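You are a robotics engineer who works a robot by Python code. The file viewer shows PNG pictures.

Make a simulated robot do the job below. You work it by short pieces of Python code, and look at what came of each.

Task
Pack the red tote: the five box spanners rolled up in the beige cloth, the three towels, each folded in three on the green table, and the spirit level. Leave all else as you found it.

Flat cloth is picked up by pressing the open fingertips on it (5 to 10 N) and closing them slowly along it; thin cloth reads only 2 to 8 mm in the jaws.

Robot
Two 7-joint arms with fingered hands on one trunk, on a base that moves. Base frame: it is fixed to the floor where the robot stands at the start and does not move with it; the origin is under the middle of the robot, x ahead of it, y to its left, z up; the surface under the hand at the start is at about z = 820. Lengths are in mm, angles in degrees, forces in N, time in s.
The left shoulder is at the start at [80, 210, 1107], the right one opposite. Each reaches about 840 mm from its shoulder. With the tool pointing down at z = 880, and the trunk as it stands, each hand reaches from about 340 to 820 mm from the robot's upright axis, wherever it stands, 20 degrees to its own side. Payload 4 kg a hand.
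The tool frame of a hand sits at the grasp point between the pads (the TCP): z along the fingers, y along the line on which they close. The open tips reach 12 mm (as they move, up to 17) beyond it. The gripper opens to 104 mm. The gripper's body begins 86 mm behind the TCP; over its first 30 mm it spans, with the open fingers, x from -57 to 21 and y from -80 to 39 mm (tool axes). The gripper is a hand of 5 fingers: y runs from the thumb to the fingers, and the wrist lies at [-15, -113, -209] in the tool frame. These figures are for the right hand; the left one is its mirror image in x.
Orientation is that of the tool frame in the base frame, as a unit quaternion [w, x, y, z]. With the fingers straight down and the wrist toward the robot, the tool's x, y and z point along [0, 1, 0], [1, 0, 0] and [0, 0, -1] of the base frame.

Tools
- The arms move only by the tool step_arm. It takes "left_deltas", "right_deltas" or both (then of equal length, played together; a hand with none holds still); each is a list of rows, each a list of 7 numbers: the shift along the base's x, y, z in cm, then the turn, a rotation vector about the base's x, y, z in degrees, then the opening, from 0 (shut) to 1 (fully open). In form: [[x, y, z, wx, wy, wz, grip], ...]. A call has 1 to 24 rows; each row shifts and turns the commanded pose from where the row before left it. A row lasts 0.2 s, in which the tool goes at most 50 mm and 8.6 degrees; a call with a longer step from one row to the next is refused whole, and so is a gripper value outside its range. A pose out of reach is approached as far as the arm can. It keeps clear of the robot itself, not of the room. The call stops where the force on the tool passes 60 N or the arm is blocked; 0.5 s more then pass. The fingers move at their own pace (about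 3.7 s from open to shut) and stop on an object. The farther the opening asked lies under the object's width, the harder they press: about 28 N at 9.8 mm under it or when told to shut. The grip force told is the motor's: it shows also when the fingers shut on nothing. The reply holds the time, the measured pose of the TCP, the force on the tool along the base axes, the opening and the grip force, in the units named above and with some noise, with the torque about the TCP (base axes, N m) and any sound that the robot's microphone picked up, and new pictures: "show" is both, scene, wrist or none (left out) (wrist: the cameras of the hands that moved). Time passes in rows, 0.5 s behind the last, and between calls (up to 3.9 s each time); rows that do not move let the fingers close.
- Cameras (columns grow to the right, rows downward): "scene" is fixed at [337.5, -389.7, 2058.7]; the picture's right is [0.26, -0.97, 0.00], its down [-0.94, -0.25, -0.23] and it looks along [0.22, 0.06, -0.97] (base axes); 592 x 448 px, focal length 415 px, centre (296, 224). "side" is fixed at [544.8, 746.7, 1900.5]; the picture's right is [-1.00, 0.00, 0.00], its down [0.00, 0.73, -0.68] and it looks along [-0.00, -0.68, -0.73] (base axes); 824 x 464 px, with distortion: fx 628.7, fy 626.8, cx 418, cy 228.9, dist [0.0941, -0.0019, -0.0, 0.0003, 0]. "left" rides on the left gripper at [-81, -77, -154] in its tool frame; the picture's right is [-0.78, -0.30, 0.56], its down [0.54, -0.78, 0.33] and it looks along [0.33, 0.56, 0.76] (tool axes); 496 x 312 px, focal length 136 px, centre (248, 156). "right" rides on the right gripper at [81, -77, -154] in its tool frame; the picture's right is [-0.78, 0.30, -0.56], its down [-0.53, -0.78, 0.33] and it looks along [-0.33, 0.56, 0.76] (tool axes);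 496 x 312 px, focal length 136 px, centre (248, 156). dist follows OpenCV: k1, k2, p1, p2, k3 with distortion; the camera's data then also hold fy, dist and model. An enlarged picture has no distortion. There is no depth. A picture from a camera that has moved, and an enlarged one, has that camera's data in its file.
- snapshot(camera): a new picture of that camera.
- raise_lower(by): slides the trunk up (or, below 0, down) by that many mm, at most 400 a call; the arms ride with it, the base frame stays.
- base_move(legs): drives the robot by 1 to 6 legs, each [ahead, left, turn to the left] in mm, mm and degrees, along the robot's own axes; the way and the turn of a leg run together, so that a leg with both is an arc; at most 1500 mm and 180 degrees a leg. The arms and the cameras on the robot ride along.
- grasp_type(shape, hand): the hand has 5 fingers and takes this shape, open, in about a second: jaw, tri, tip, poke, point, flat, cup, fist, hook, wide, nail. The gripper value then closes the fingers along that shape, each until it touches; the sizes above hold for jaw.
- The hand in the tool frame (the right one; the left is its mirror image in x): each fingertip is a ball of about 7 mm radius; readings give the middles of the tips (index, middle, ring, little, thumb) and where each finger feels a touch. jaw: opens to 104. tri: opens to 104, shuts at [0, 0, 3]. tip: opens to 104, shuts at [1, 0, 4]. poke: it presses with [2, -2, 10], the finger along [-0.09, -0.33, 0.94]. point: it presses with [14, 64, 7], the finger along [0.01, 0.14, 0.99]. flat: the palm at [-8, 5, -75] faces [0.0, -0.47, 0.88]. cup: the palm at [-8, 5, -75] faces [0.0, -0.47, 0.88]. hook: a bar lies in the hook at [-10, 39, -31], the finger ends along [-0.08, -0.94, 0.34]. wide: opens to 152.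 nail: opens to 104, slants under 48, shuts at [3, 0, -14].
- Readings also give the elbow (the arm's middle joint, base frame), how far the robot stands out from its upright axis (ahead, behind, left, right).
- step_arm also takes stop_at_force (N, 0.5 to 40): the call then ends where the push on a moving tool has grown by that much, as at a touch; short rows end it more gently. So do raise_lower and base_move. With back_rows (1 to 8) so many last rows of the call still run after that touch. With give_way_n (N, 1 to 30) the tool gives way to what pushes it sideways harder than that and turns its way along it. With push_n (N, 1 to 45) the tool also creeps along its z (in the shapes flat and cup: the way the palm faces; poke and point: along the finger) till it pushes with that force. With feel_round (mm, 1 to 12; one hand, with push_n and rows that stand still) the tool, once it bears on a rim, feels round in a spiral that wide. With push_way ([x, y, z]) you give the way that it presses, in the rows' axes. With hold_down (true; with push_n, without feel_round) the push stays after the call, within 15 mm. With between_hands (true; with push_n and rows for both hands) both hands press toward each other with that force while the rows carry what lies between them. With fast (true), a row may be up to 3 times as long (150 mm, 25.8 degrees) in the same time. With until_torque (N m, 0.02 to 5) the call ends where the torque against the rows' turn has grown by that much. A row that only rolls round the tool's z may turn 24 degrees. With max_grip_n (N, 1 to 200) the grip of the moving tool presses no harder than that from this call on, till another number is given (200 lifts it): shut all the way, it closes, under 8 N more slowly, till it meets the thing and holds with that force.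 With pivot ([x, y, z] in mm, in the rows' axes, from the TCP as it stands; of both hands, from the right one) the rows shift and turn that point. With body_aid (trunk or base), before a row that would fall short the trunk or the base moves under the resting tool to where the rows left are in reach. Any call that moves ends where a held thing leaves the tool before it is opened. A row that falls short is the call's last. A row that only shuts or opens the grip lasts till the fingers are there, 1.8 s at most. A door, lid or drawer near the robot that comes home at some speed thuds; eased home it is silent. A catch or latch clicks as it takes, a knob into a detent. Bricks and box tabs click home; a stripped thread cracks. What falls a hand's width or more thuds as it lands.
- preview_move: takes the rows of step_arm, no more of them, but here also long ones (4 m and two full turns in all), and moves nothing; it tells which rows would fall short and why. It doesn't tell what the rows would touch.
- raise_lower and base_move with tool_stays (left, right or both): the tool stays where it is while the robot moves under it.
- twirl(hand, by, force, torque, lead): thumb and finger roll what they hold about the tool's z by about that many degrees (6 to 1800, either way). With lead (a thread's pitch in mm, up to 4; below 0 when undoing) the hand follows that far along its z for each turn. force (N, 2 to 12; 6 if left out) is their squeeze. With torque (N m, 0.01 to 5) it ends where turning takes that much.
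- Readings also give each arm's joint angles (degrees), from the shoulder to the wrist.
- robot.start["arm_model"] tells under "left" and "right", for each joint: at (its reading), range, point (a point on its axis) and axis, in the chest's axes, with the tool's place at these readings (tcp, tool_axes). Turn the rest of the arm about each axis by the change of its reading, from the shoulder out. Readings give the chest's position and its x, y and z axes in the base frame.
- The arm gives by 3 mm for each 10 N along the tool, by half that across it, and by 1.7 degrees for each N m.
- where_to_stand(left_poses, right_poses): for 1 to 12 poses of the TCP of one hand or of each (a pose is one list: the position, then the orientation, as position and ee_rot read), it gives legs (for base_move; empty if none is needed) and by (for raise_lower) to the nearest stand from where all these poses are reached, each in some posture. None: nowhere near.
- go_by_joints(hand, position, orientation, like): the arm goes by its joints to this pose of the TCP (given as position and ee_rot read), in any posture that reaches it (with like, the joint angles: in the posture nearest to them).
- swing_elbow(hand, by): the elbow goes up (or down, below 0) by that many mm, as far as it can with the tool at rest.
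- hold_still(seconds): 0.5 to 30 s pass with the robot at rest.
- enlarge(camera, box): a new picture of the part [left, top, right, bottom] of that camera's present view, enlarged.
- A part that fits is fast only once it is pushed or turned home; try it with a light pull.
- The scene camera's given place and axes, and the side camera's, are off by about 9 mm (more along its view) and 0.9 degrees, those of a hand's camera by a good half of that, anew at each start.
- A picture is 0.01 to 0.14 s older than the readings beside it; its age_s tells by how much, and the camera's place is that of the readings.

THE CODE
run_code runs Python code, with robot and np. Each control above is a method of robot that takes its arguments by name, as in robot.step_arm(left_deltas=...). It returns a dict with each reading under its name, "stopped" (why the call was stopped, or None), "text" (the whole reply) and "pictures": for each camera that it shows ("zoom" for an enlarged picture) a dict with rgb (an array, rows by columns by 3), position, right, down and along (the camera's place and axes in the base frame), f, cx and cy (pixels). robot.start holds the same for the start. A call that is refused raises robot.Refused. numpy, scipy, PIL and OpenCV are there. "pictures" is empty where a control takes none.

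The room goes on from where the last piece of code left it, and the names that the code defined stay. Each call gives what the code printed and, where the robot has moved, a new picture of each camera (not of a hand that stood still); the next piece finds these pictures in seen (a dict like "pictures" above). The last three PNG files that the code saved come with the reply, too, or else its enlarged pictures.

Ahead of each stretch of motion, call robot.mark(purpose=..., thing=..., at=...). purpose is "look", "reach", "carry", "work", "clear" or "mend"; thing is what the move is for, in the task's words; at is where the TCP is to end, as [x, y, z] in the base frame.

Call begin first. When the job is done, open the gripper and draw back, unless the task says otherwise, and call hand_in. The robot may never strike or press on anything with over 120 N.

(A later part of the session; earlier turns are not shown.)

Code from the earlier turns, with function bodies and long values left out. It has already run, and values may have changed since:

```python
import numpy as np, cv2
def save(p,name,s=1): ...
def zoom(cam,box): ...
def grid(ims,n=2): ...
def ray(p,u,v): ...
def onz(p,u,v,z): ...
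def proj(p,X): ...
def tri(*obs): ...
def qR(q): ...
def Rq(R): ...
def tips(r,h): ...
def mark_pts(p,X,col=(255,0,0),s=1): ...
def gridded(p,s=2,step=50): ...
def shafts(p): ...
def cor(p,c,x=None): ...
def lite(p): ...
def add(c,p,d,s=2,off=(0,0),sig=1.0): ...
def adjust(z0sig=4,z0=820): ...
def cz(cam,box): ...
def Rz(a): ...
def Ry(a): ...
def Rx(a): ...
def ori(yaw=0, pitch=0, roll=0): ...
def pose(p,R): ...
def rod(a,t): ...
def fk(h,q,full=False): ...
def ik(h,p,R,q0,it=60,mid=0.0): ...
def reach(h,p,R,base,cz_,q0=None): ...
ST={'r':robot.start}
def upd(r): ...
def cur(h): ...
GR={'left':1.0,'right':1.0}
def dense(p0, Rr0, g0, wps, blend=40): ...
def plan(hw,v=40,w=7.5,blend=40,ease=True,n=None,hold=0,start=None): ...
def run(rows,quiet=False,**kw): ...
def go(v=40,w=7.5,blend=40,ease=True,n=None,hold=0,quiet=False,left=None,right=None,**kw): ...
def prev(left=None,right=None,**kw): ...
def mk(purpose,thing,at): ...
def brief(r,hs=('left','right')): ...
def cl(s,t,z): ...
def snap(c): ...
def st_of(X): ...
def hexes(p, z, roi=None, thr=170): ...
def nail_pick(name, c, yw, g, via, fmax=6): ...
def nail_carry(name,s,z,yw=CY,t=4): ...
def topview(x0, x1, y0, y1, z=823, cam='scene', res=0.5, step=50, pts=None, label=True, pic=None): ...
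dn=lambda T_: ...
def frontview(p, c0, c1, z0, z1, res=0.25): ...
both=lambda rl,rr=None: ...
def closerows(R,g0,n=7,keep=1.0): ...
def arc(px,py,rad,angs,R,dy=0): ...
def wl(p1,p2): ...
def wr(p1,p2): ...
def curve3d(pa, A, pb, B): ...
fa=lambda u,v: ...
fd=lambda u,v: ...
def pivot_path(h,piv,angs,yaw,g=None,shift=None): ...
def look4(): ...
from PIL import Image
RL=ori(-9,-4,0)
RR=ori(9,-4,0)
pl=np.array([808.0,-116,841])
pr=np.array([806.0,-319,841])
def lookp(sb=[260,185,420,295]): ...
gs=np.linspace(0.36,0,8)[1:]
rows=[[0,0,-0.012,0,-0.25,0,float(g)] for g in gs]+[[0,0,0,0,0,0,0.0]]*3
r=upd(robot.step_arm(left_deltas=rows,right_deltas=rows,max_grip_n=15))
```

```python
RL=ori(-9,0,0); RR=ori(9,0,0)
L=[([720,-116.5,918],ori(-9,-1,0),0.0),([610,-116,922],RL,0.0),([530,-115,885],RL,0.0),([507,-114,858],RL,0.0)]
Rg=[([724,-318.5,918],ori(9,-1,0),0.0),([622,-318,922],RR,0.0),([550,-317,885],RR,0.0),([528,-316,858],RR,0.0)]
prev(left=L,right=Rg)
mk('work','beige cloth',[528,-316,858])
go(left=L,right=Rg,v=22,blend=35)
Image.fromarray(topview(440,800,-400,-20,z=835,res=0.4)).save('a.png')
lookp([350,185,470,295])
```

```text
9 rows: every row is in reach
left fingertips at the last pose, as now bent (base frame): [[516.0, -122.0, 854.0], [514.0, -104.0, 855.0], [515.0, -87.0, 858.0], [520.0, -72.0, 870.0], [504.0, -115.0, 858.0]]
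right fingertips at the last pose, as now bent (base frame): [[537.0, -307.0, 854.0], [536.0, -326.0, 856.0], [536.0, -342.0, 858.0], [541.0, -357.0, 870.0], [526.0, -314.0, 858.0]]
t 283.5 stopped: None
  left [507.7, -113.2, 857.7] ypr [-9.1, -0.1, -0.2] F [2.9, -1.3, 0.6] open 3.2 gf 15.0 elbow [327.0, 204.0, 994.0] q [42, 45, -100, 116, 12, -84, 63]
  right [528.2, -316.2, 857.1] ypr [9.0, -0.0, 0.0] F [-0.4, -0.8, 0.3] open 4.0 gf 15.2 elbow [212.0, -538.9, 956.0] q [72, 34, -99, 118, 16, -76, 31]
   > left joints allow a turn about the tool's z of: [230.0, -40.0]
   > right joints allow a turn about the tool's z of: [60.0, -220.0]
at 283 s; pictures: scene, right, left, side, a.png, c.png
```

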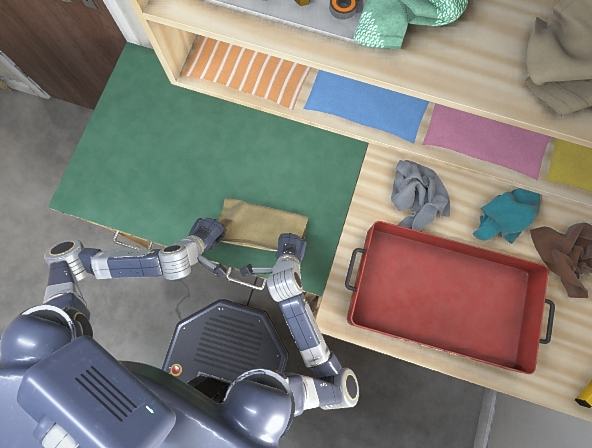

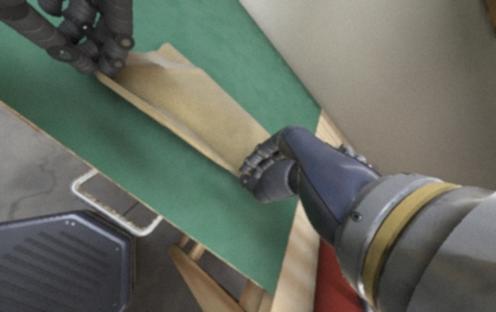

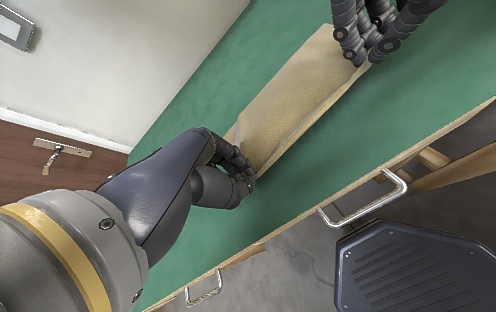

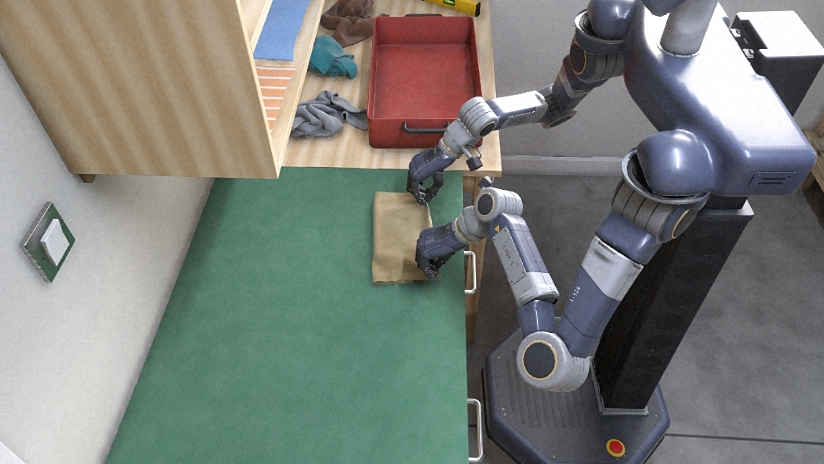

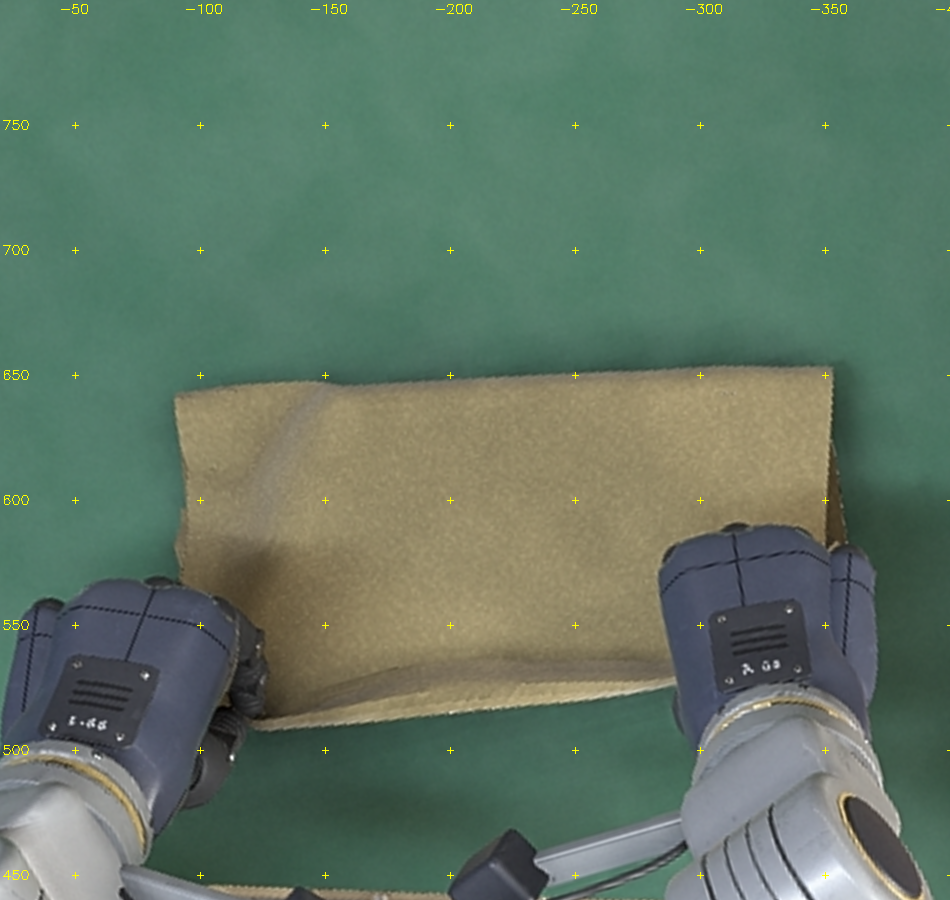

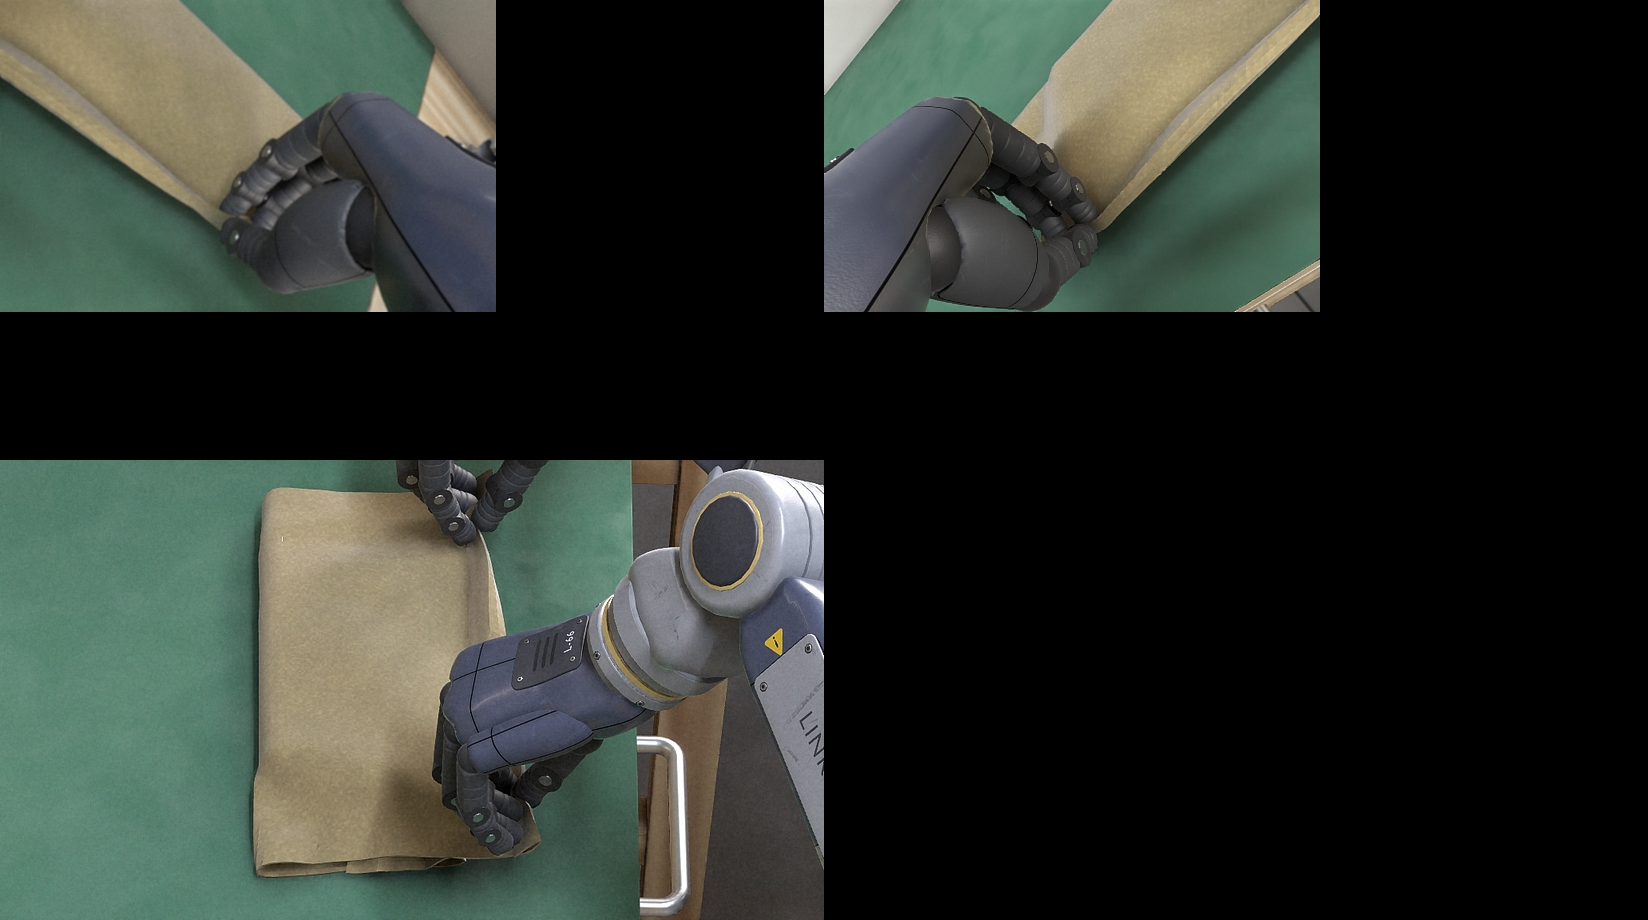

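```python
mk('clear','beige cloth',[490,-316,838])
RL=ori(-9,-2,0); RR=ori(9,-2,0)
L=[([509,-113,838],RL,0.0),([502,-113,837],RL,0.18),([470,-113,837],RL,0.2)]
Rg=[([530,-316,838],RR,0.0),([523,-316,837],RR,0.18),([491,-316,837],RR,0.2)]
prev(left=L,right=Rg)
go(left=L[:1],right=Rg[:1],v=8,quiet=True)
rows=[[-0.2,0,-0.03,0,0,0,g] for g in (0.06,0.11,0.16,0.2)]+[[-0.55,0,0,0,0,0,0.2]]*6
r=upd(robot.step_arm(left_deltas=rows,right_deltas=rows)); GR['left']=GR['right']=0.2; brief(r)
Image.fromarray(topview(440,800,-400,-20,z=830,res=0.4)).save('a.png')
lookp([360,185,480,295])
```

```text
2 rows: every row is in reach
left fingertips at the last pose, as now bent (base frame): [[479.0, -122.0, 833.0], [477.0, -103.0, 834.0], [477.0, -87.0, 837.0], [482.0, -72.0, 849.0], [467.0, -115.0, 837.0]]
right fingertips at the last pose, as now bent (base frame): [[499.0, -307.0, 833.0], [498.0, -326.0, 835.0], [499.0, -342.0, 837.0], [504.0, -357.0, 849.0], [489.0, -314.0, 838.0]]
t 287.4 stopped: None
  left [468.3, -113.4, 836.7] ypr [-9.1, -1.9, 0.1] F [1.5, -1.6, 0.3] open 21.1 gf 0.0 elbow [311.0, 207.0, 985.0] q [45, 42, -109, 119, 8, -86, 66]
  right [488.6, -316.2, 837.2] ypr [9.0, -1.7, -0.1] F [0.6, -1.0, -0.7] open 20.3 gf 0.0 elbow [179.0, -549.0, 960.0] q [84, 34, -114, 122, 12, -74, 34]
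   > left joints allow a turn about the tool's z of: [240.0, -40.0]
   > right joints allow a turn about the tool's z of: [120.0, -230.0]
at 288 s; pictures: scene, right, left, side, a.png, c.png
```

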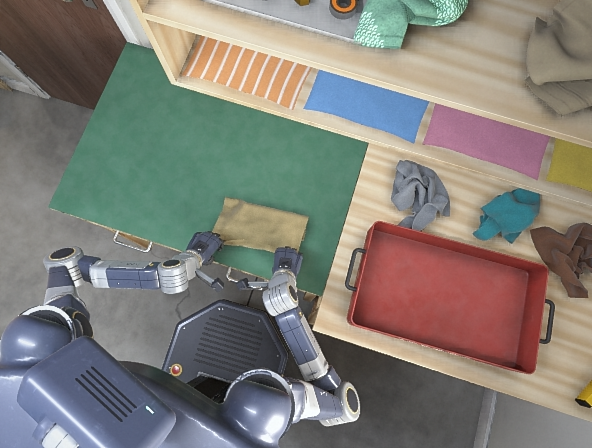

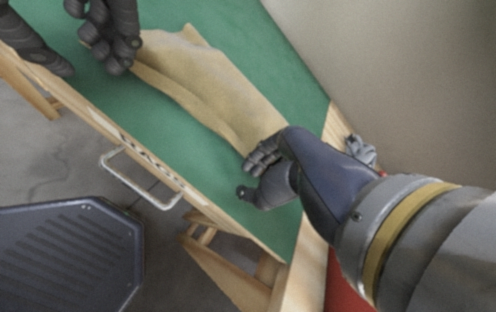

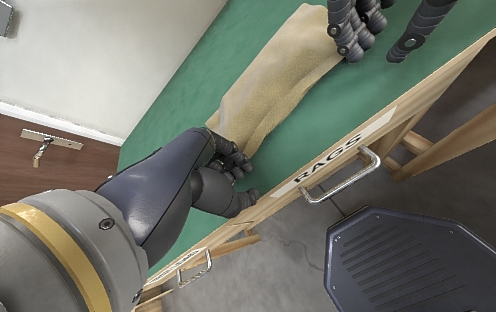

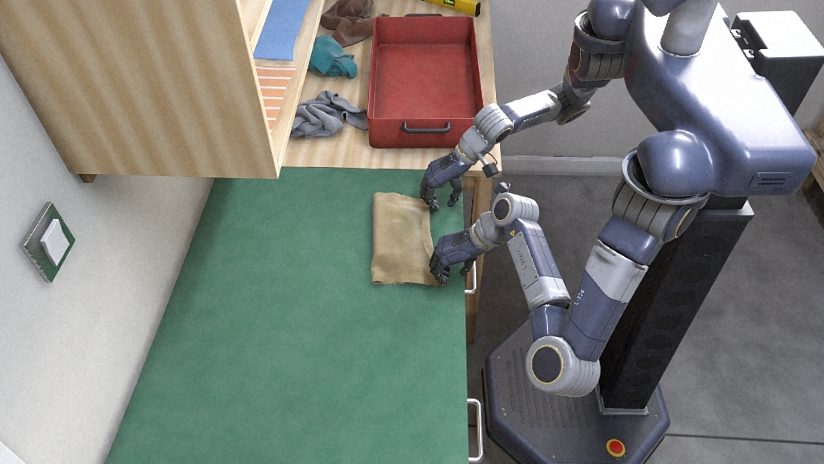

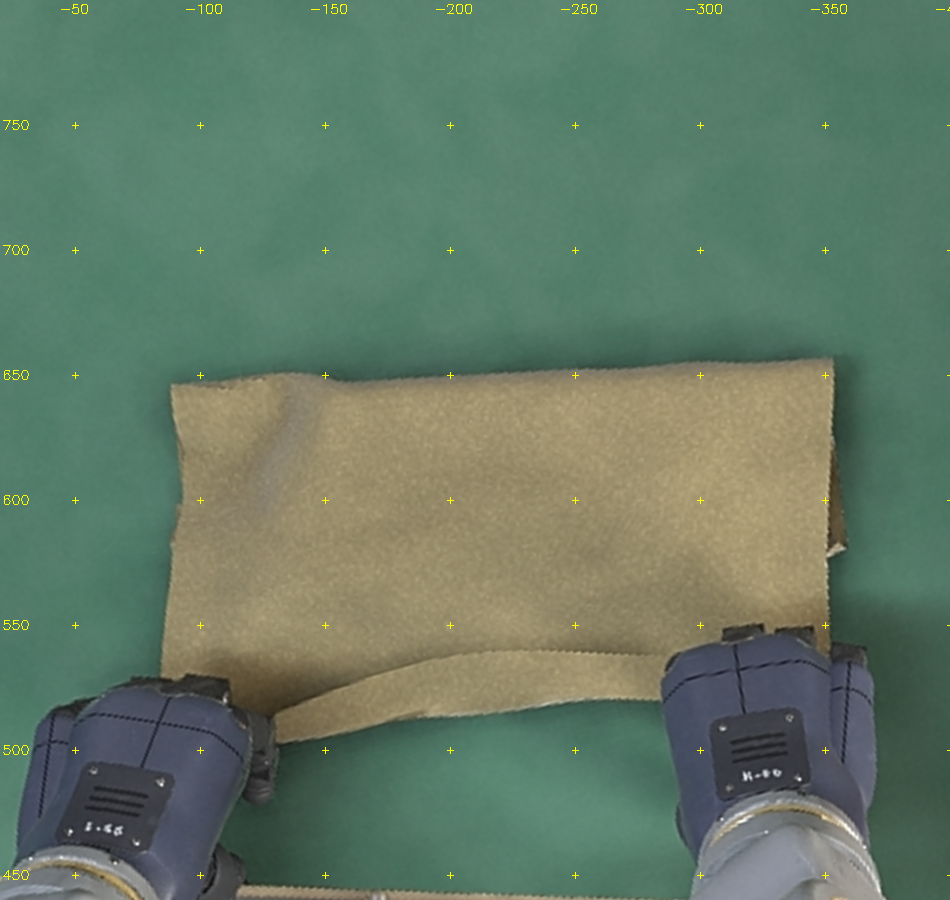

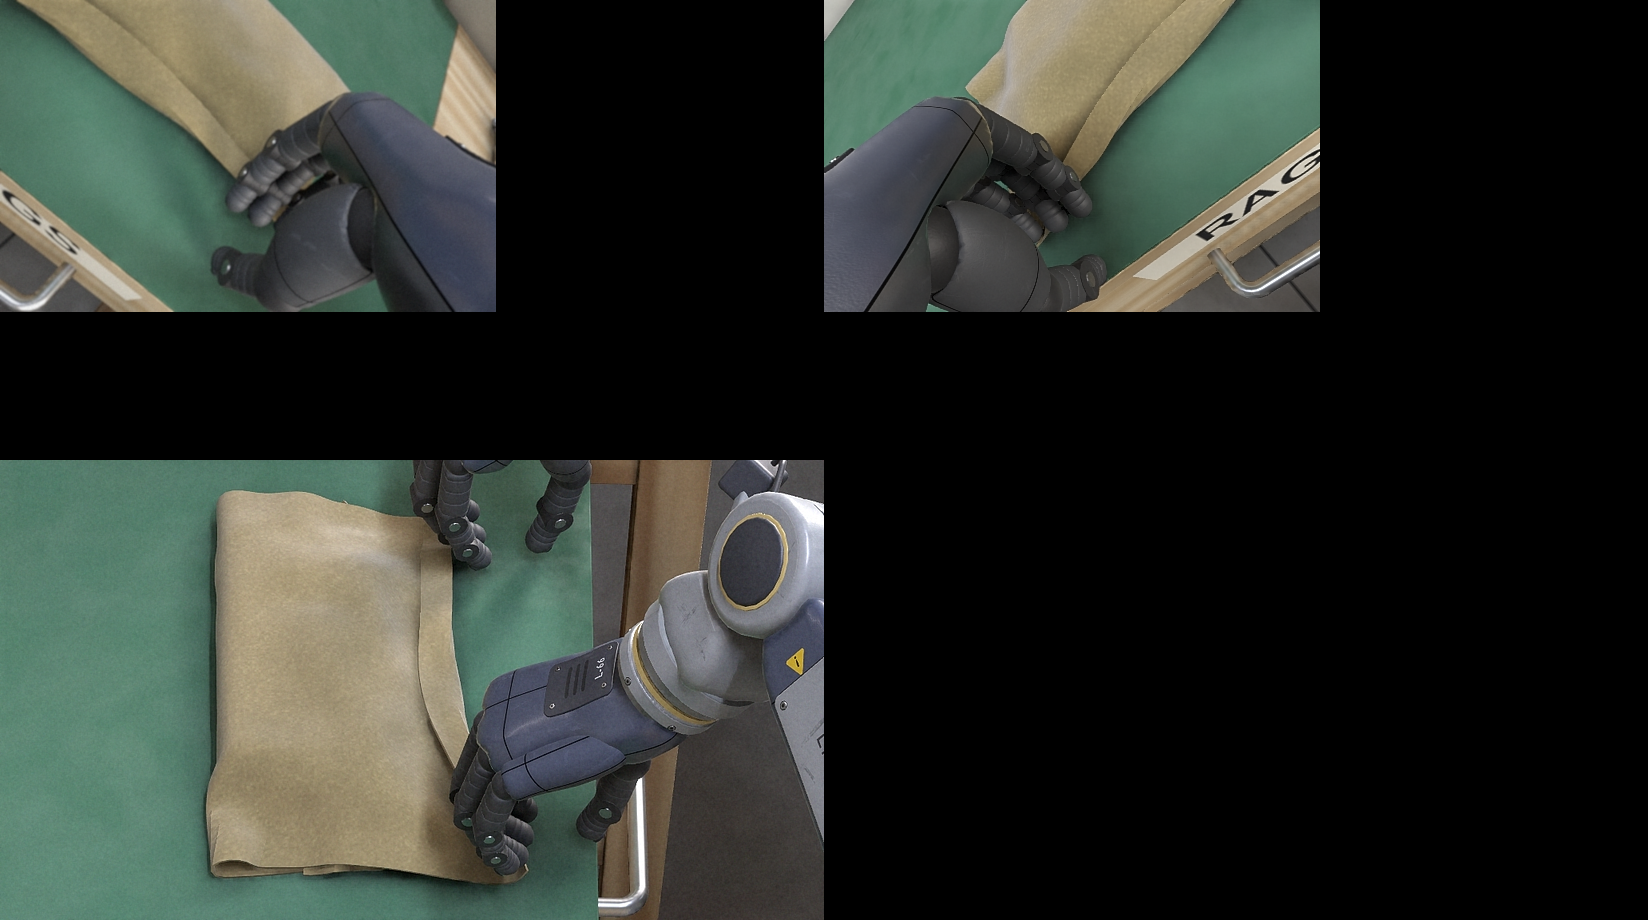

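```python
Image.fromarray(topview(300,960,-1280,-420,z=825,res=0.8)).save('a.png')
Image.fromarray(topview(300,960,-1280,-420,z=825,res=0.8,cam='side')).save('b.png')
Image.fromarray(topview(300,760,-1100,-420,z=933,res=0.8)).save('c.png')
```

```text
at 288 s; pictures: a.png, b.png, c.png
```

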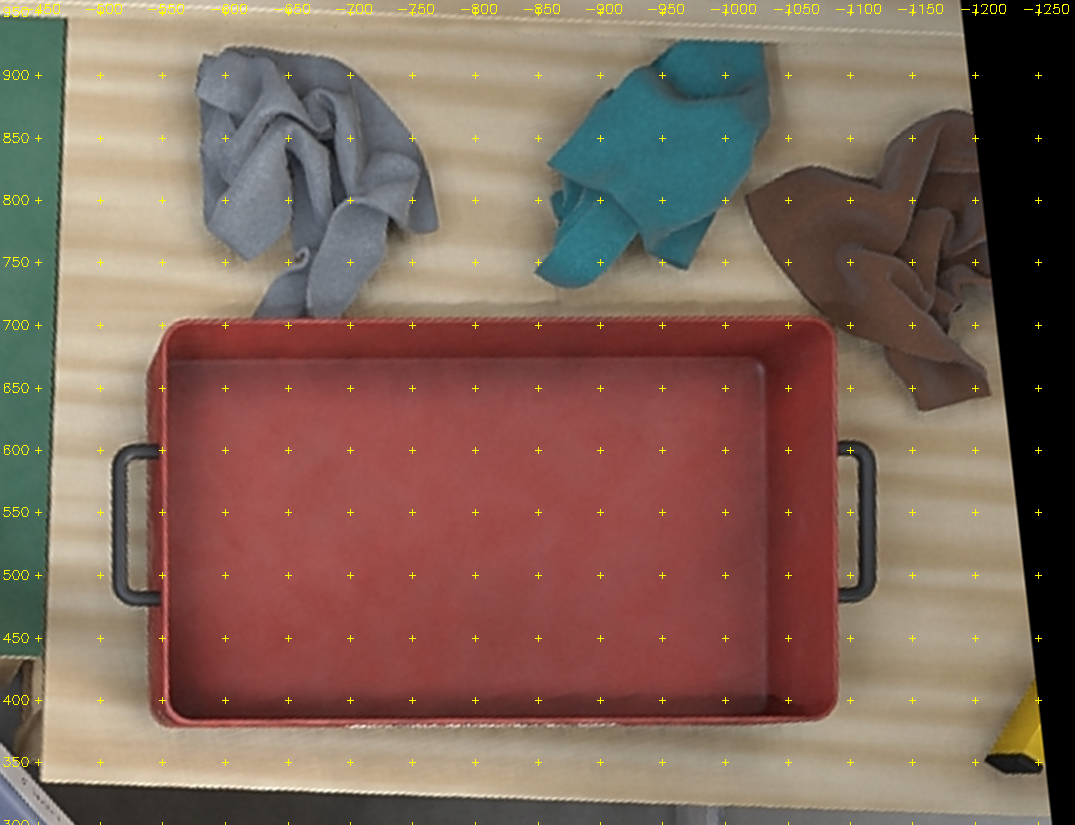

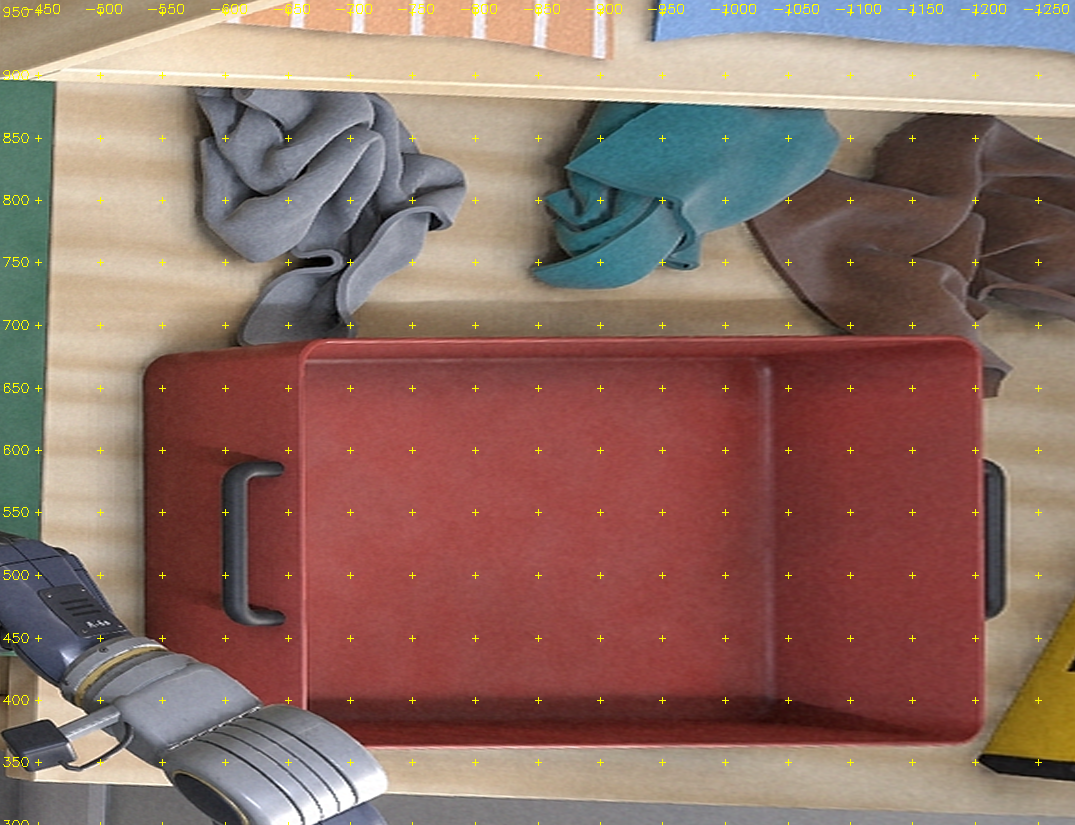

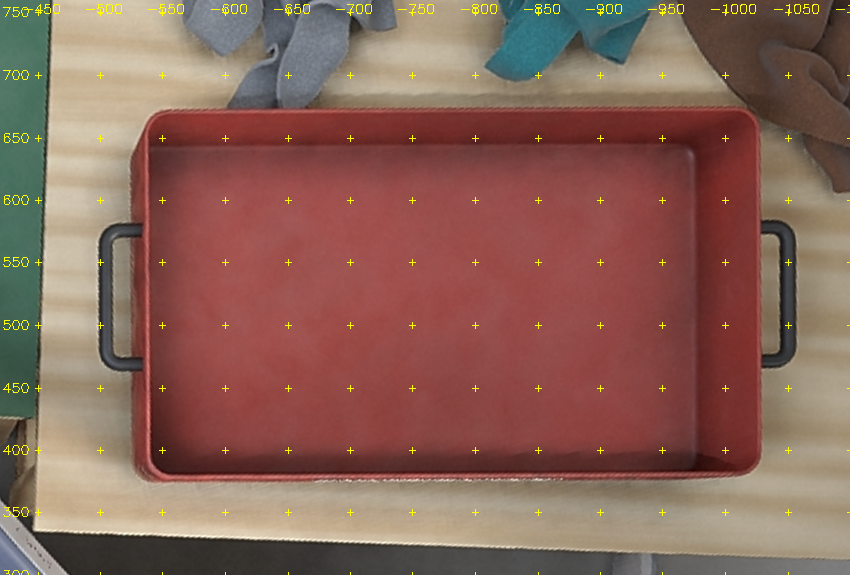

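```python
Rg_=ori(2.5,0,0); pg=np.array([603.5,-221,833.5])
mk('reach','box spanners rolled in the beige cloth',pg)
go(left=[([465,-95,880],ori(-7,0,0),0.3),([465,20,900],ori(0,0,0),0.5),([470,75,905],ori(3,0,0),0.6)],
   right=[([492,-316,878],ori(8,0,0),1.0),([590,-240,882],ori(4,0,0),1.0),(pg+[0,0,30],Rg_,1.0)],n=15,blend=30,max_grip_n=22)
print(tips(ST['r'],'right').round(1))
Image.fromarray(topview(440,800,-400,-20,z=830,res=0.4)).save('a.png')
Image.fromarray(grid([cz('right',[150,70,350,260])['rgb'],cz('side',[350,185,470,295])['rgb']])).save('c.png')
```

```text
t 291.8 stopped: None
  left [469.6, 74.8, 905.5] ypr [2.6, 0.1, -0.2] F [-0.7, -2.5, 0.4] open 60.8 gf 0.1 elbow [166.0, 316.0, 1069.0] q [89, 62, -109, 134, 28, -73, 53]
  right [603.0, -220.5, 863.4] ypr [2.6, -0.2, 0.0] F [1.0, -1.4, -1.3] open 94.2 gf 0.0 elbow [336.0, -478.0, 970.0] q [28, 40, -74, 99, 12, -83, 49]
   > left joints allow a turn about the tool's z of: [240.0, -40.0]
   > right joints allow a turn about the tool's z of: [50.0, -200.0]
[[ 660.8 -211.9  860.3]
 [ 662.3 -228.5  859. ]
 [ 664.3 -245.3  863.5]
 [ 662.5 -260.1  882.7]
 [ 543.9 -223.5  862.6]]
at 294 s; pictures: scene, right, left, side, a.png, c.png
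```

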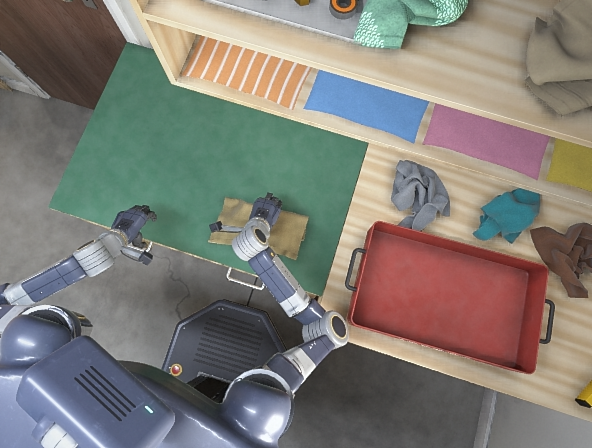

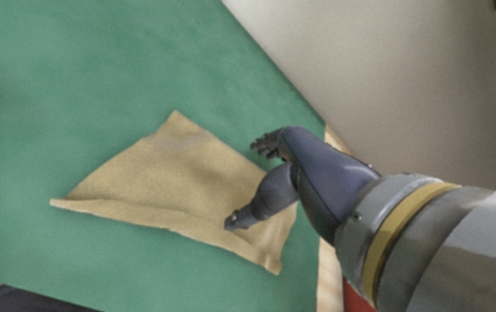

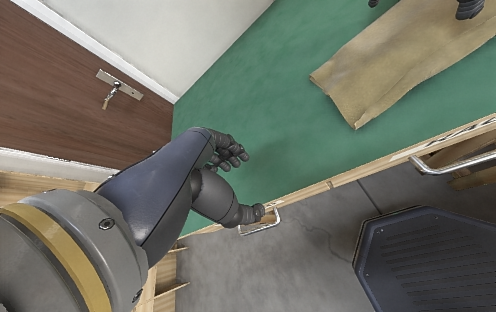

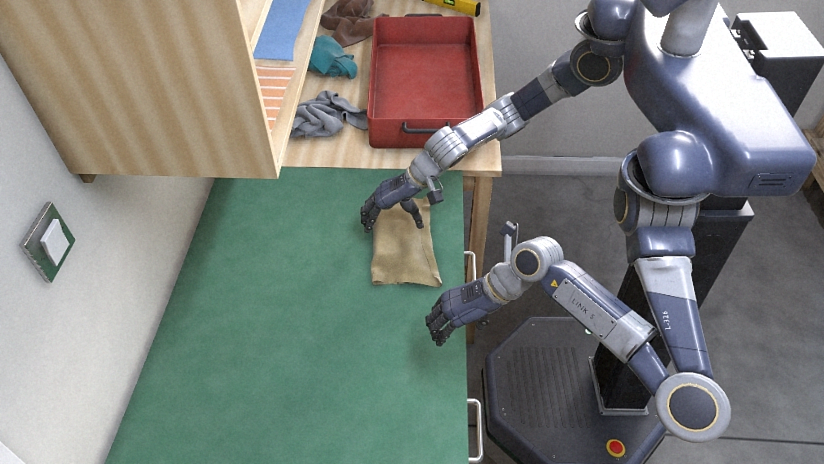

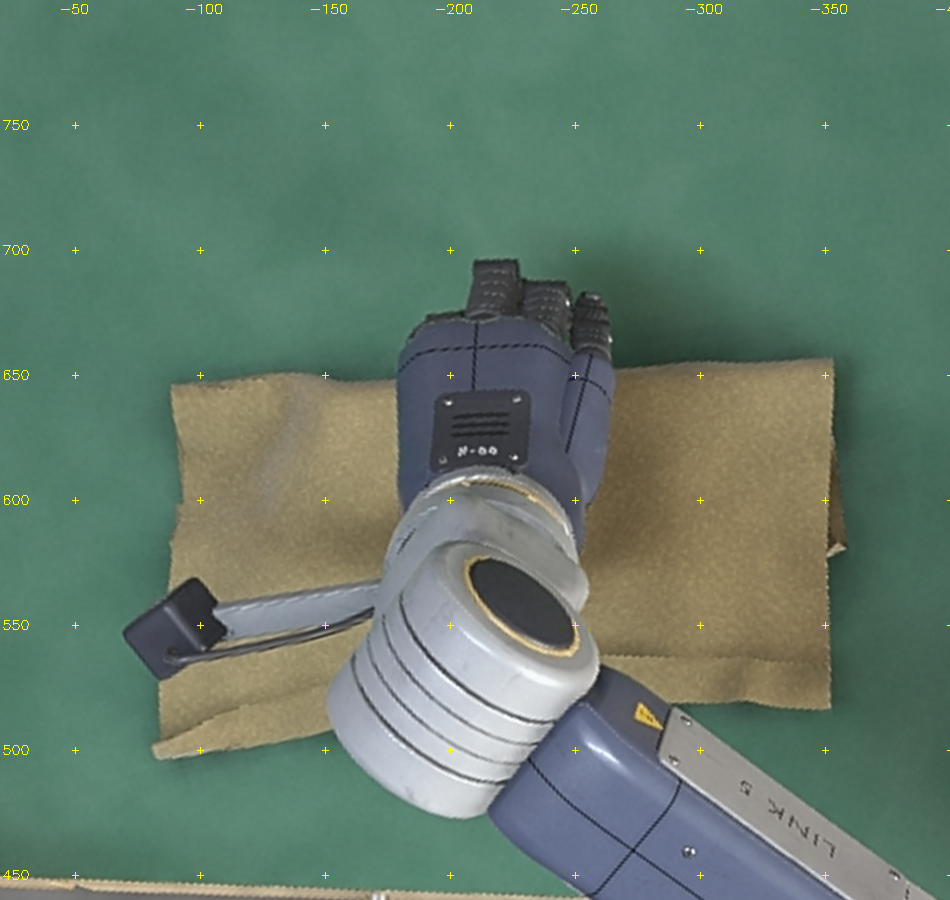

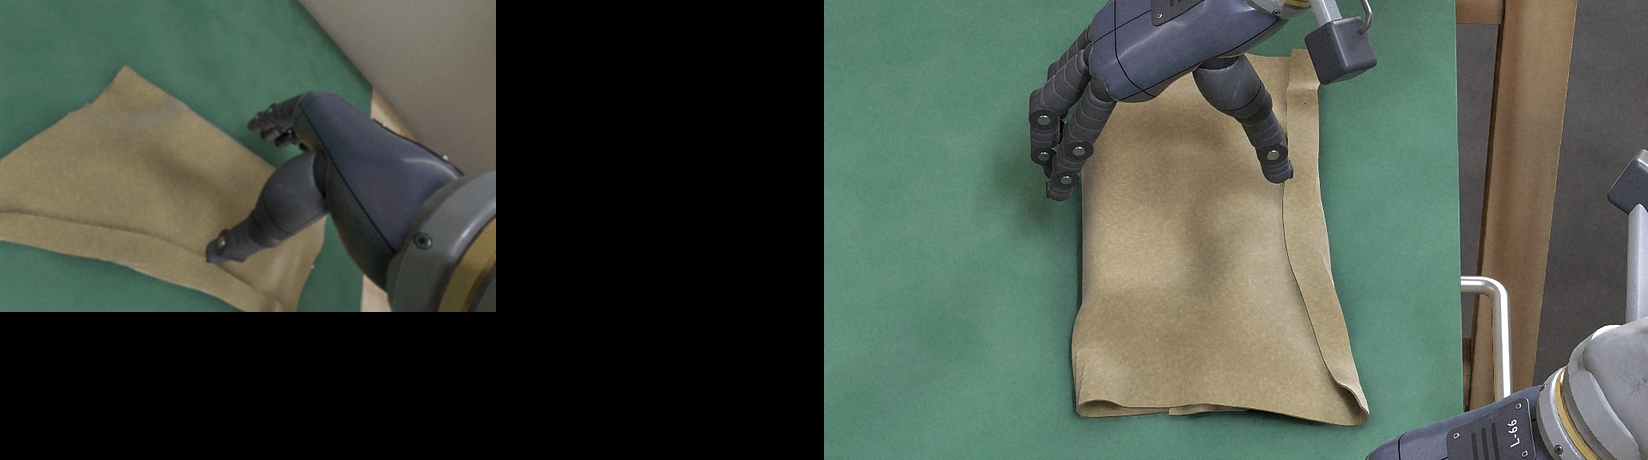

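```python
go(right=[(pg+[0.5,0,0],Rg_,1.0)],v=12,quiet=True)
rows=[[0,0,0,0,0,0,float(g)] for g in np.linspace(1,0.3,14)[1:]]
r=upd(robot.step_arm(right_deltas=rows,max_grip_n=22)); GR['right']=0.3; brief(r,['right']); print(tips(r,'right').round(1))
Image.fromarray(topview(440,800,-400,-20,z=830,res=0.4)).save('a.png')
Image.fromarray(grid([cz('right',[150,70,350,260])['rgb'],cz('side',[350,185,470,295])['rgb'],cz('left',[290,0,496,140])['rgb']])).save('c.png')
```

```text
t 301.1 stopped: None
  right [605.3, -221.2, 834.8] ypr [2.8, 0.2, -0.2] F [1.6, -0.1, 2.4] open 59.6 gf 22.1 elbow [322.0, -476.0, 960.0] q [30, 36, -76, 96, 8, -78, 49]
   > left_mean force: [-0.43, -2.25, 0.43]
   > right_mean force: [-0.74, -0.39, 2.85]
   > right_touch: [[5.8, 34.5, 4.1], [-10.1, 35.0, 4.0], -, -, [0.6, -30.8, -0.7]]
   > right joints allow a turn about the tool's z of: [70.0, -200.0]
[[ 645.8 -214.1  830.7]
 [ 648.  -229.9  831.9]
 [ 646.8 -247.3  835.2]
 [ 642.2 -262.   846.9]
 [ 568.8 -222.   831.7]]
at 301 s; pictures: scene, right, side, a.png, c.png
```

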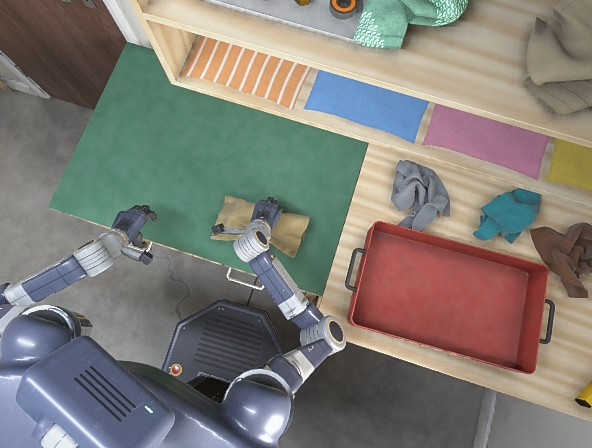

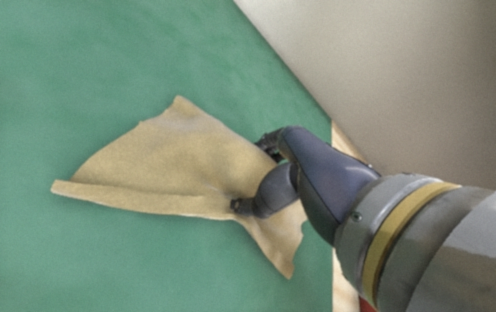

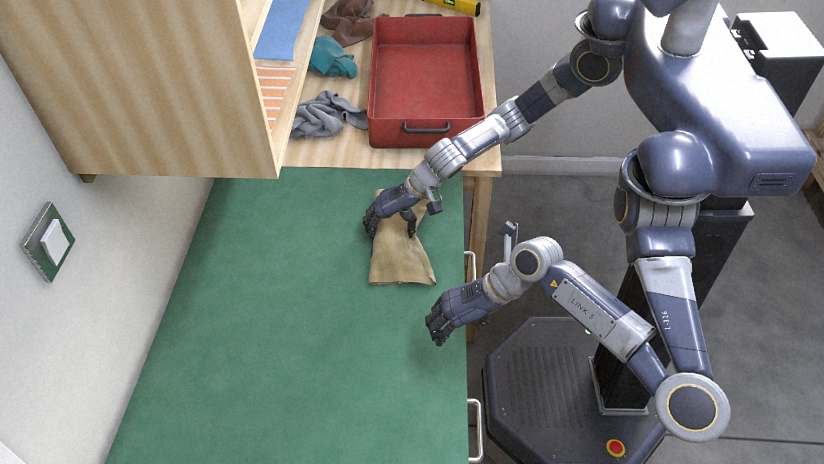

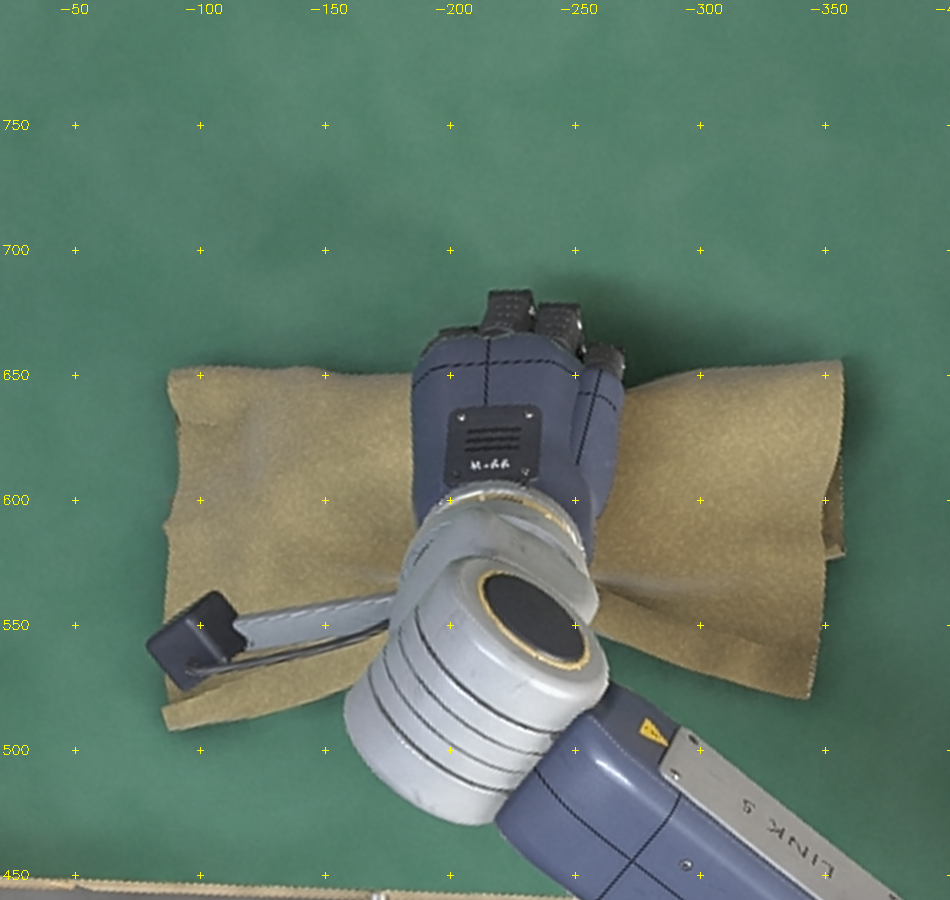

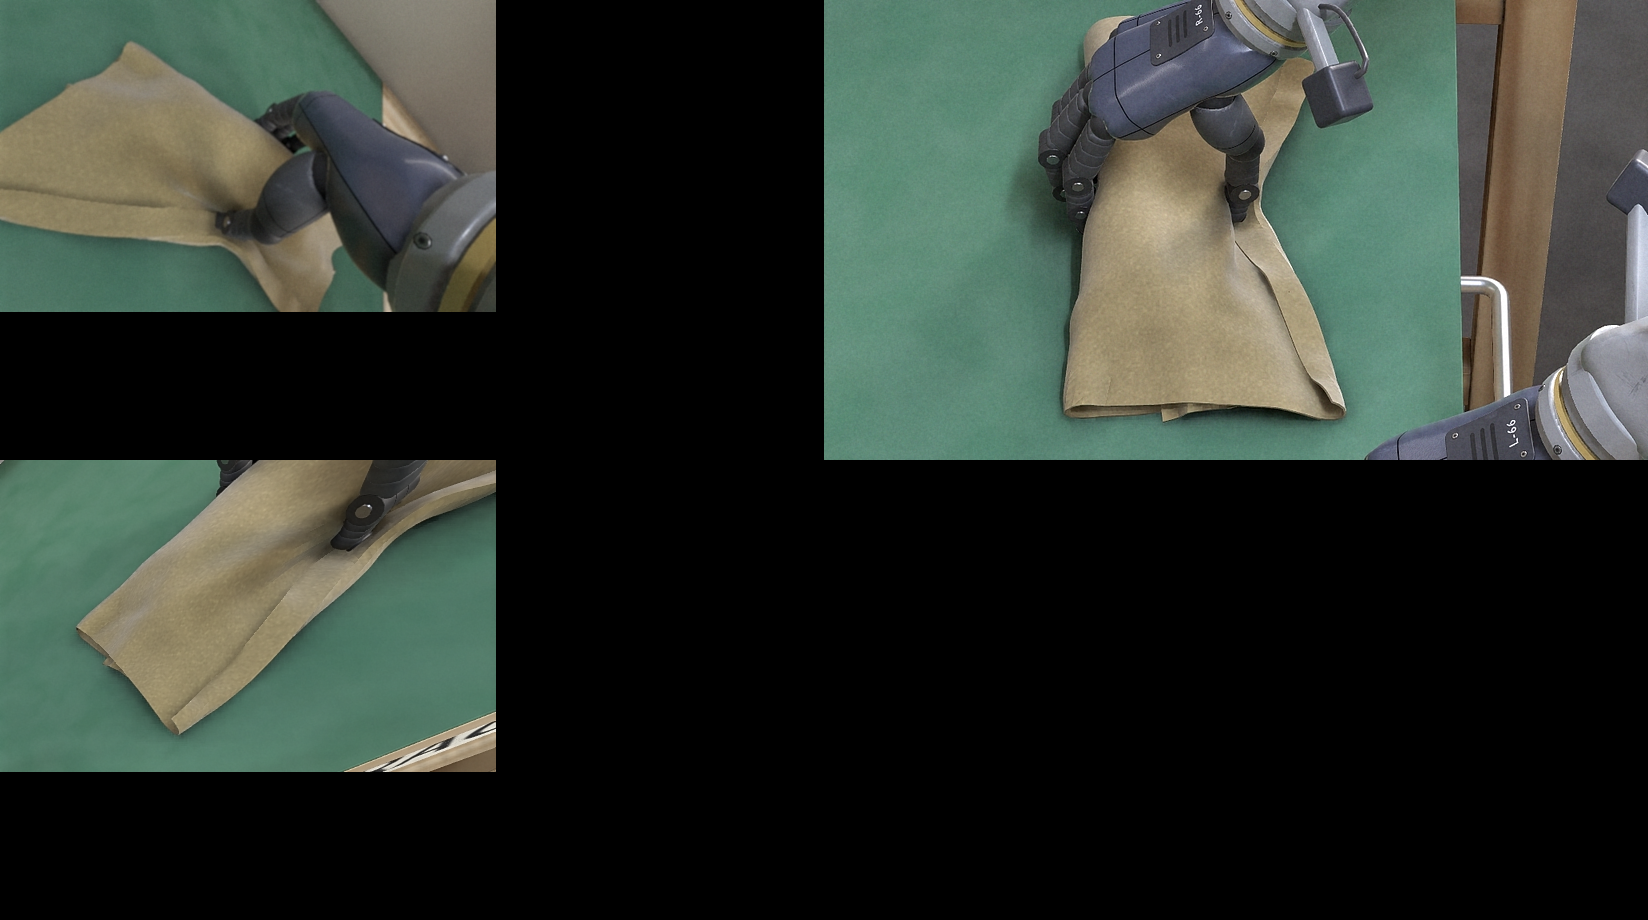

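```python
rows=[[0,0,-0.06,0,0.6,0,0.0]]*4+[[0,0,0,0,0,0,0.0]]*6
r=upd(robot.step_arm(right_deltas=rows,max_grip_n=60)); GR['right']=0.0; brief(r,['right']); print(tips(r,'right').round(1))
Image.fromarray(grid([cz('right',[150,70,350,260])['rgb'],cz('side',[350,185,470,295])['rgb'],cz('left',[290,0,496,140])['rgb']])).save('c.png')
```

```text
t 303.7 stopped: None
  right [605.4, -220.7, 833.8] ypr [2.4, -2.2, -0.0] F [2.6, -0.4, 4.0] open 26.2 gf 27.5 elbow [329.0, -474.0, 964.0] q [28, 38, -74, 94, 11, -80, 48]
   > left_mean force: [0.32, -1.92, 0.27]
   > right_mean force: [2.0, -0.43, 3.22]
   > right joints allow a turn about the tool's z of: [140.0, -190.0]
[[ 626.9 -215.2  828.8]
 [ 626.8 -230.1  830. ]
 [ 627.6 -247.   833.4]
 [ 630.  -262.7  844.9]
 [ 594.  -218.5  833.7]]
at 305 s; pictures: scene, right, side, c.png
```

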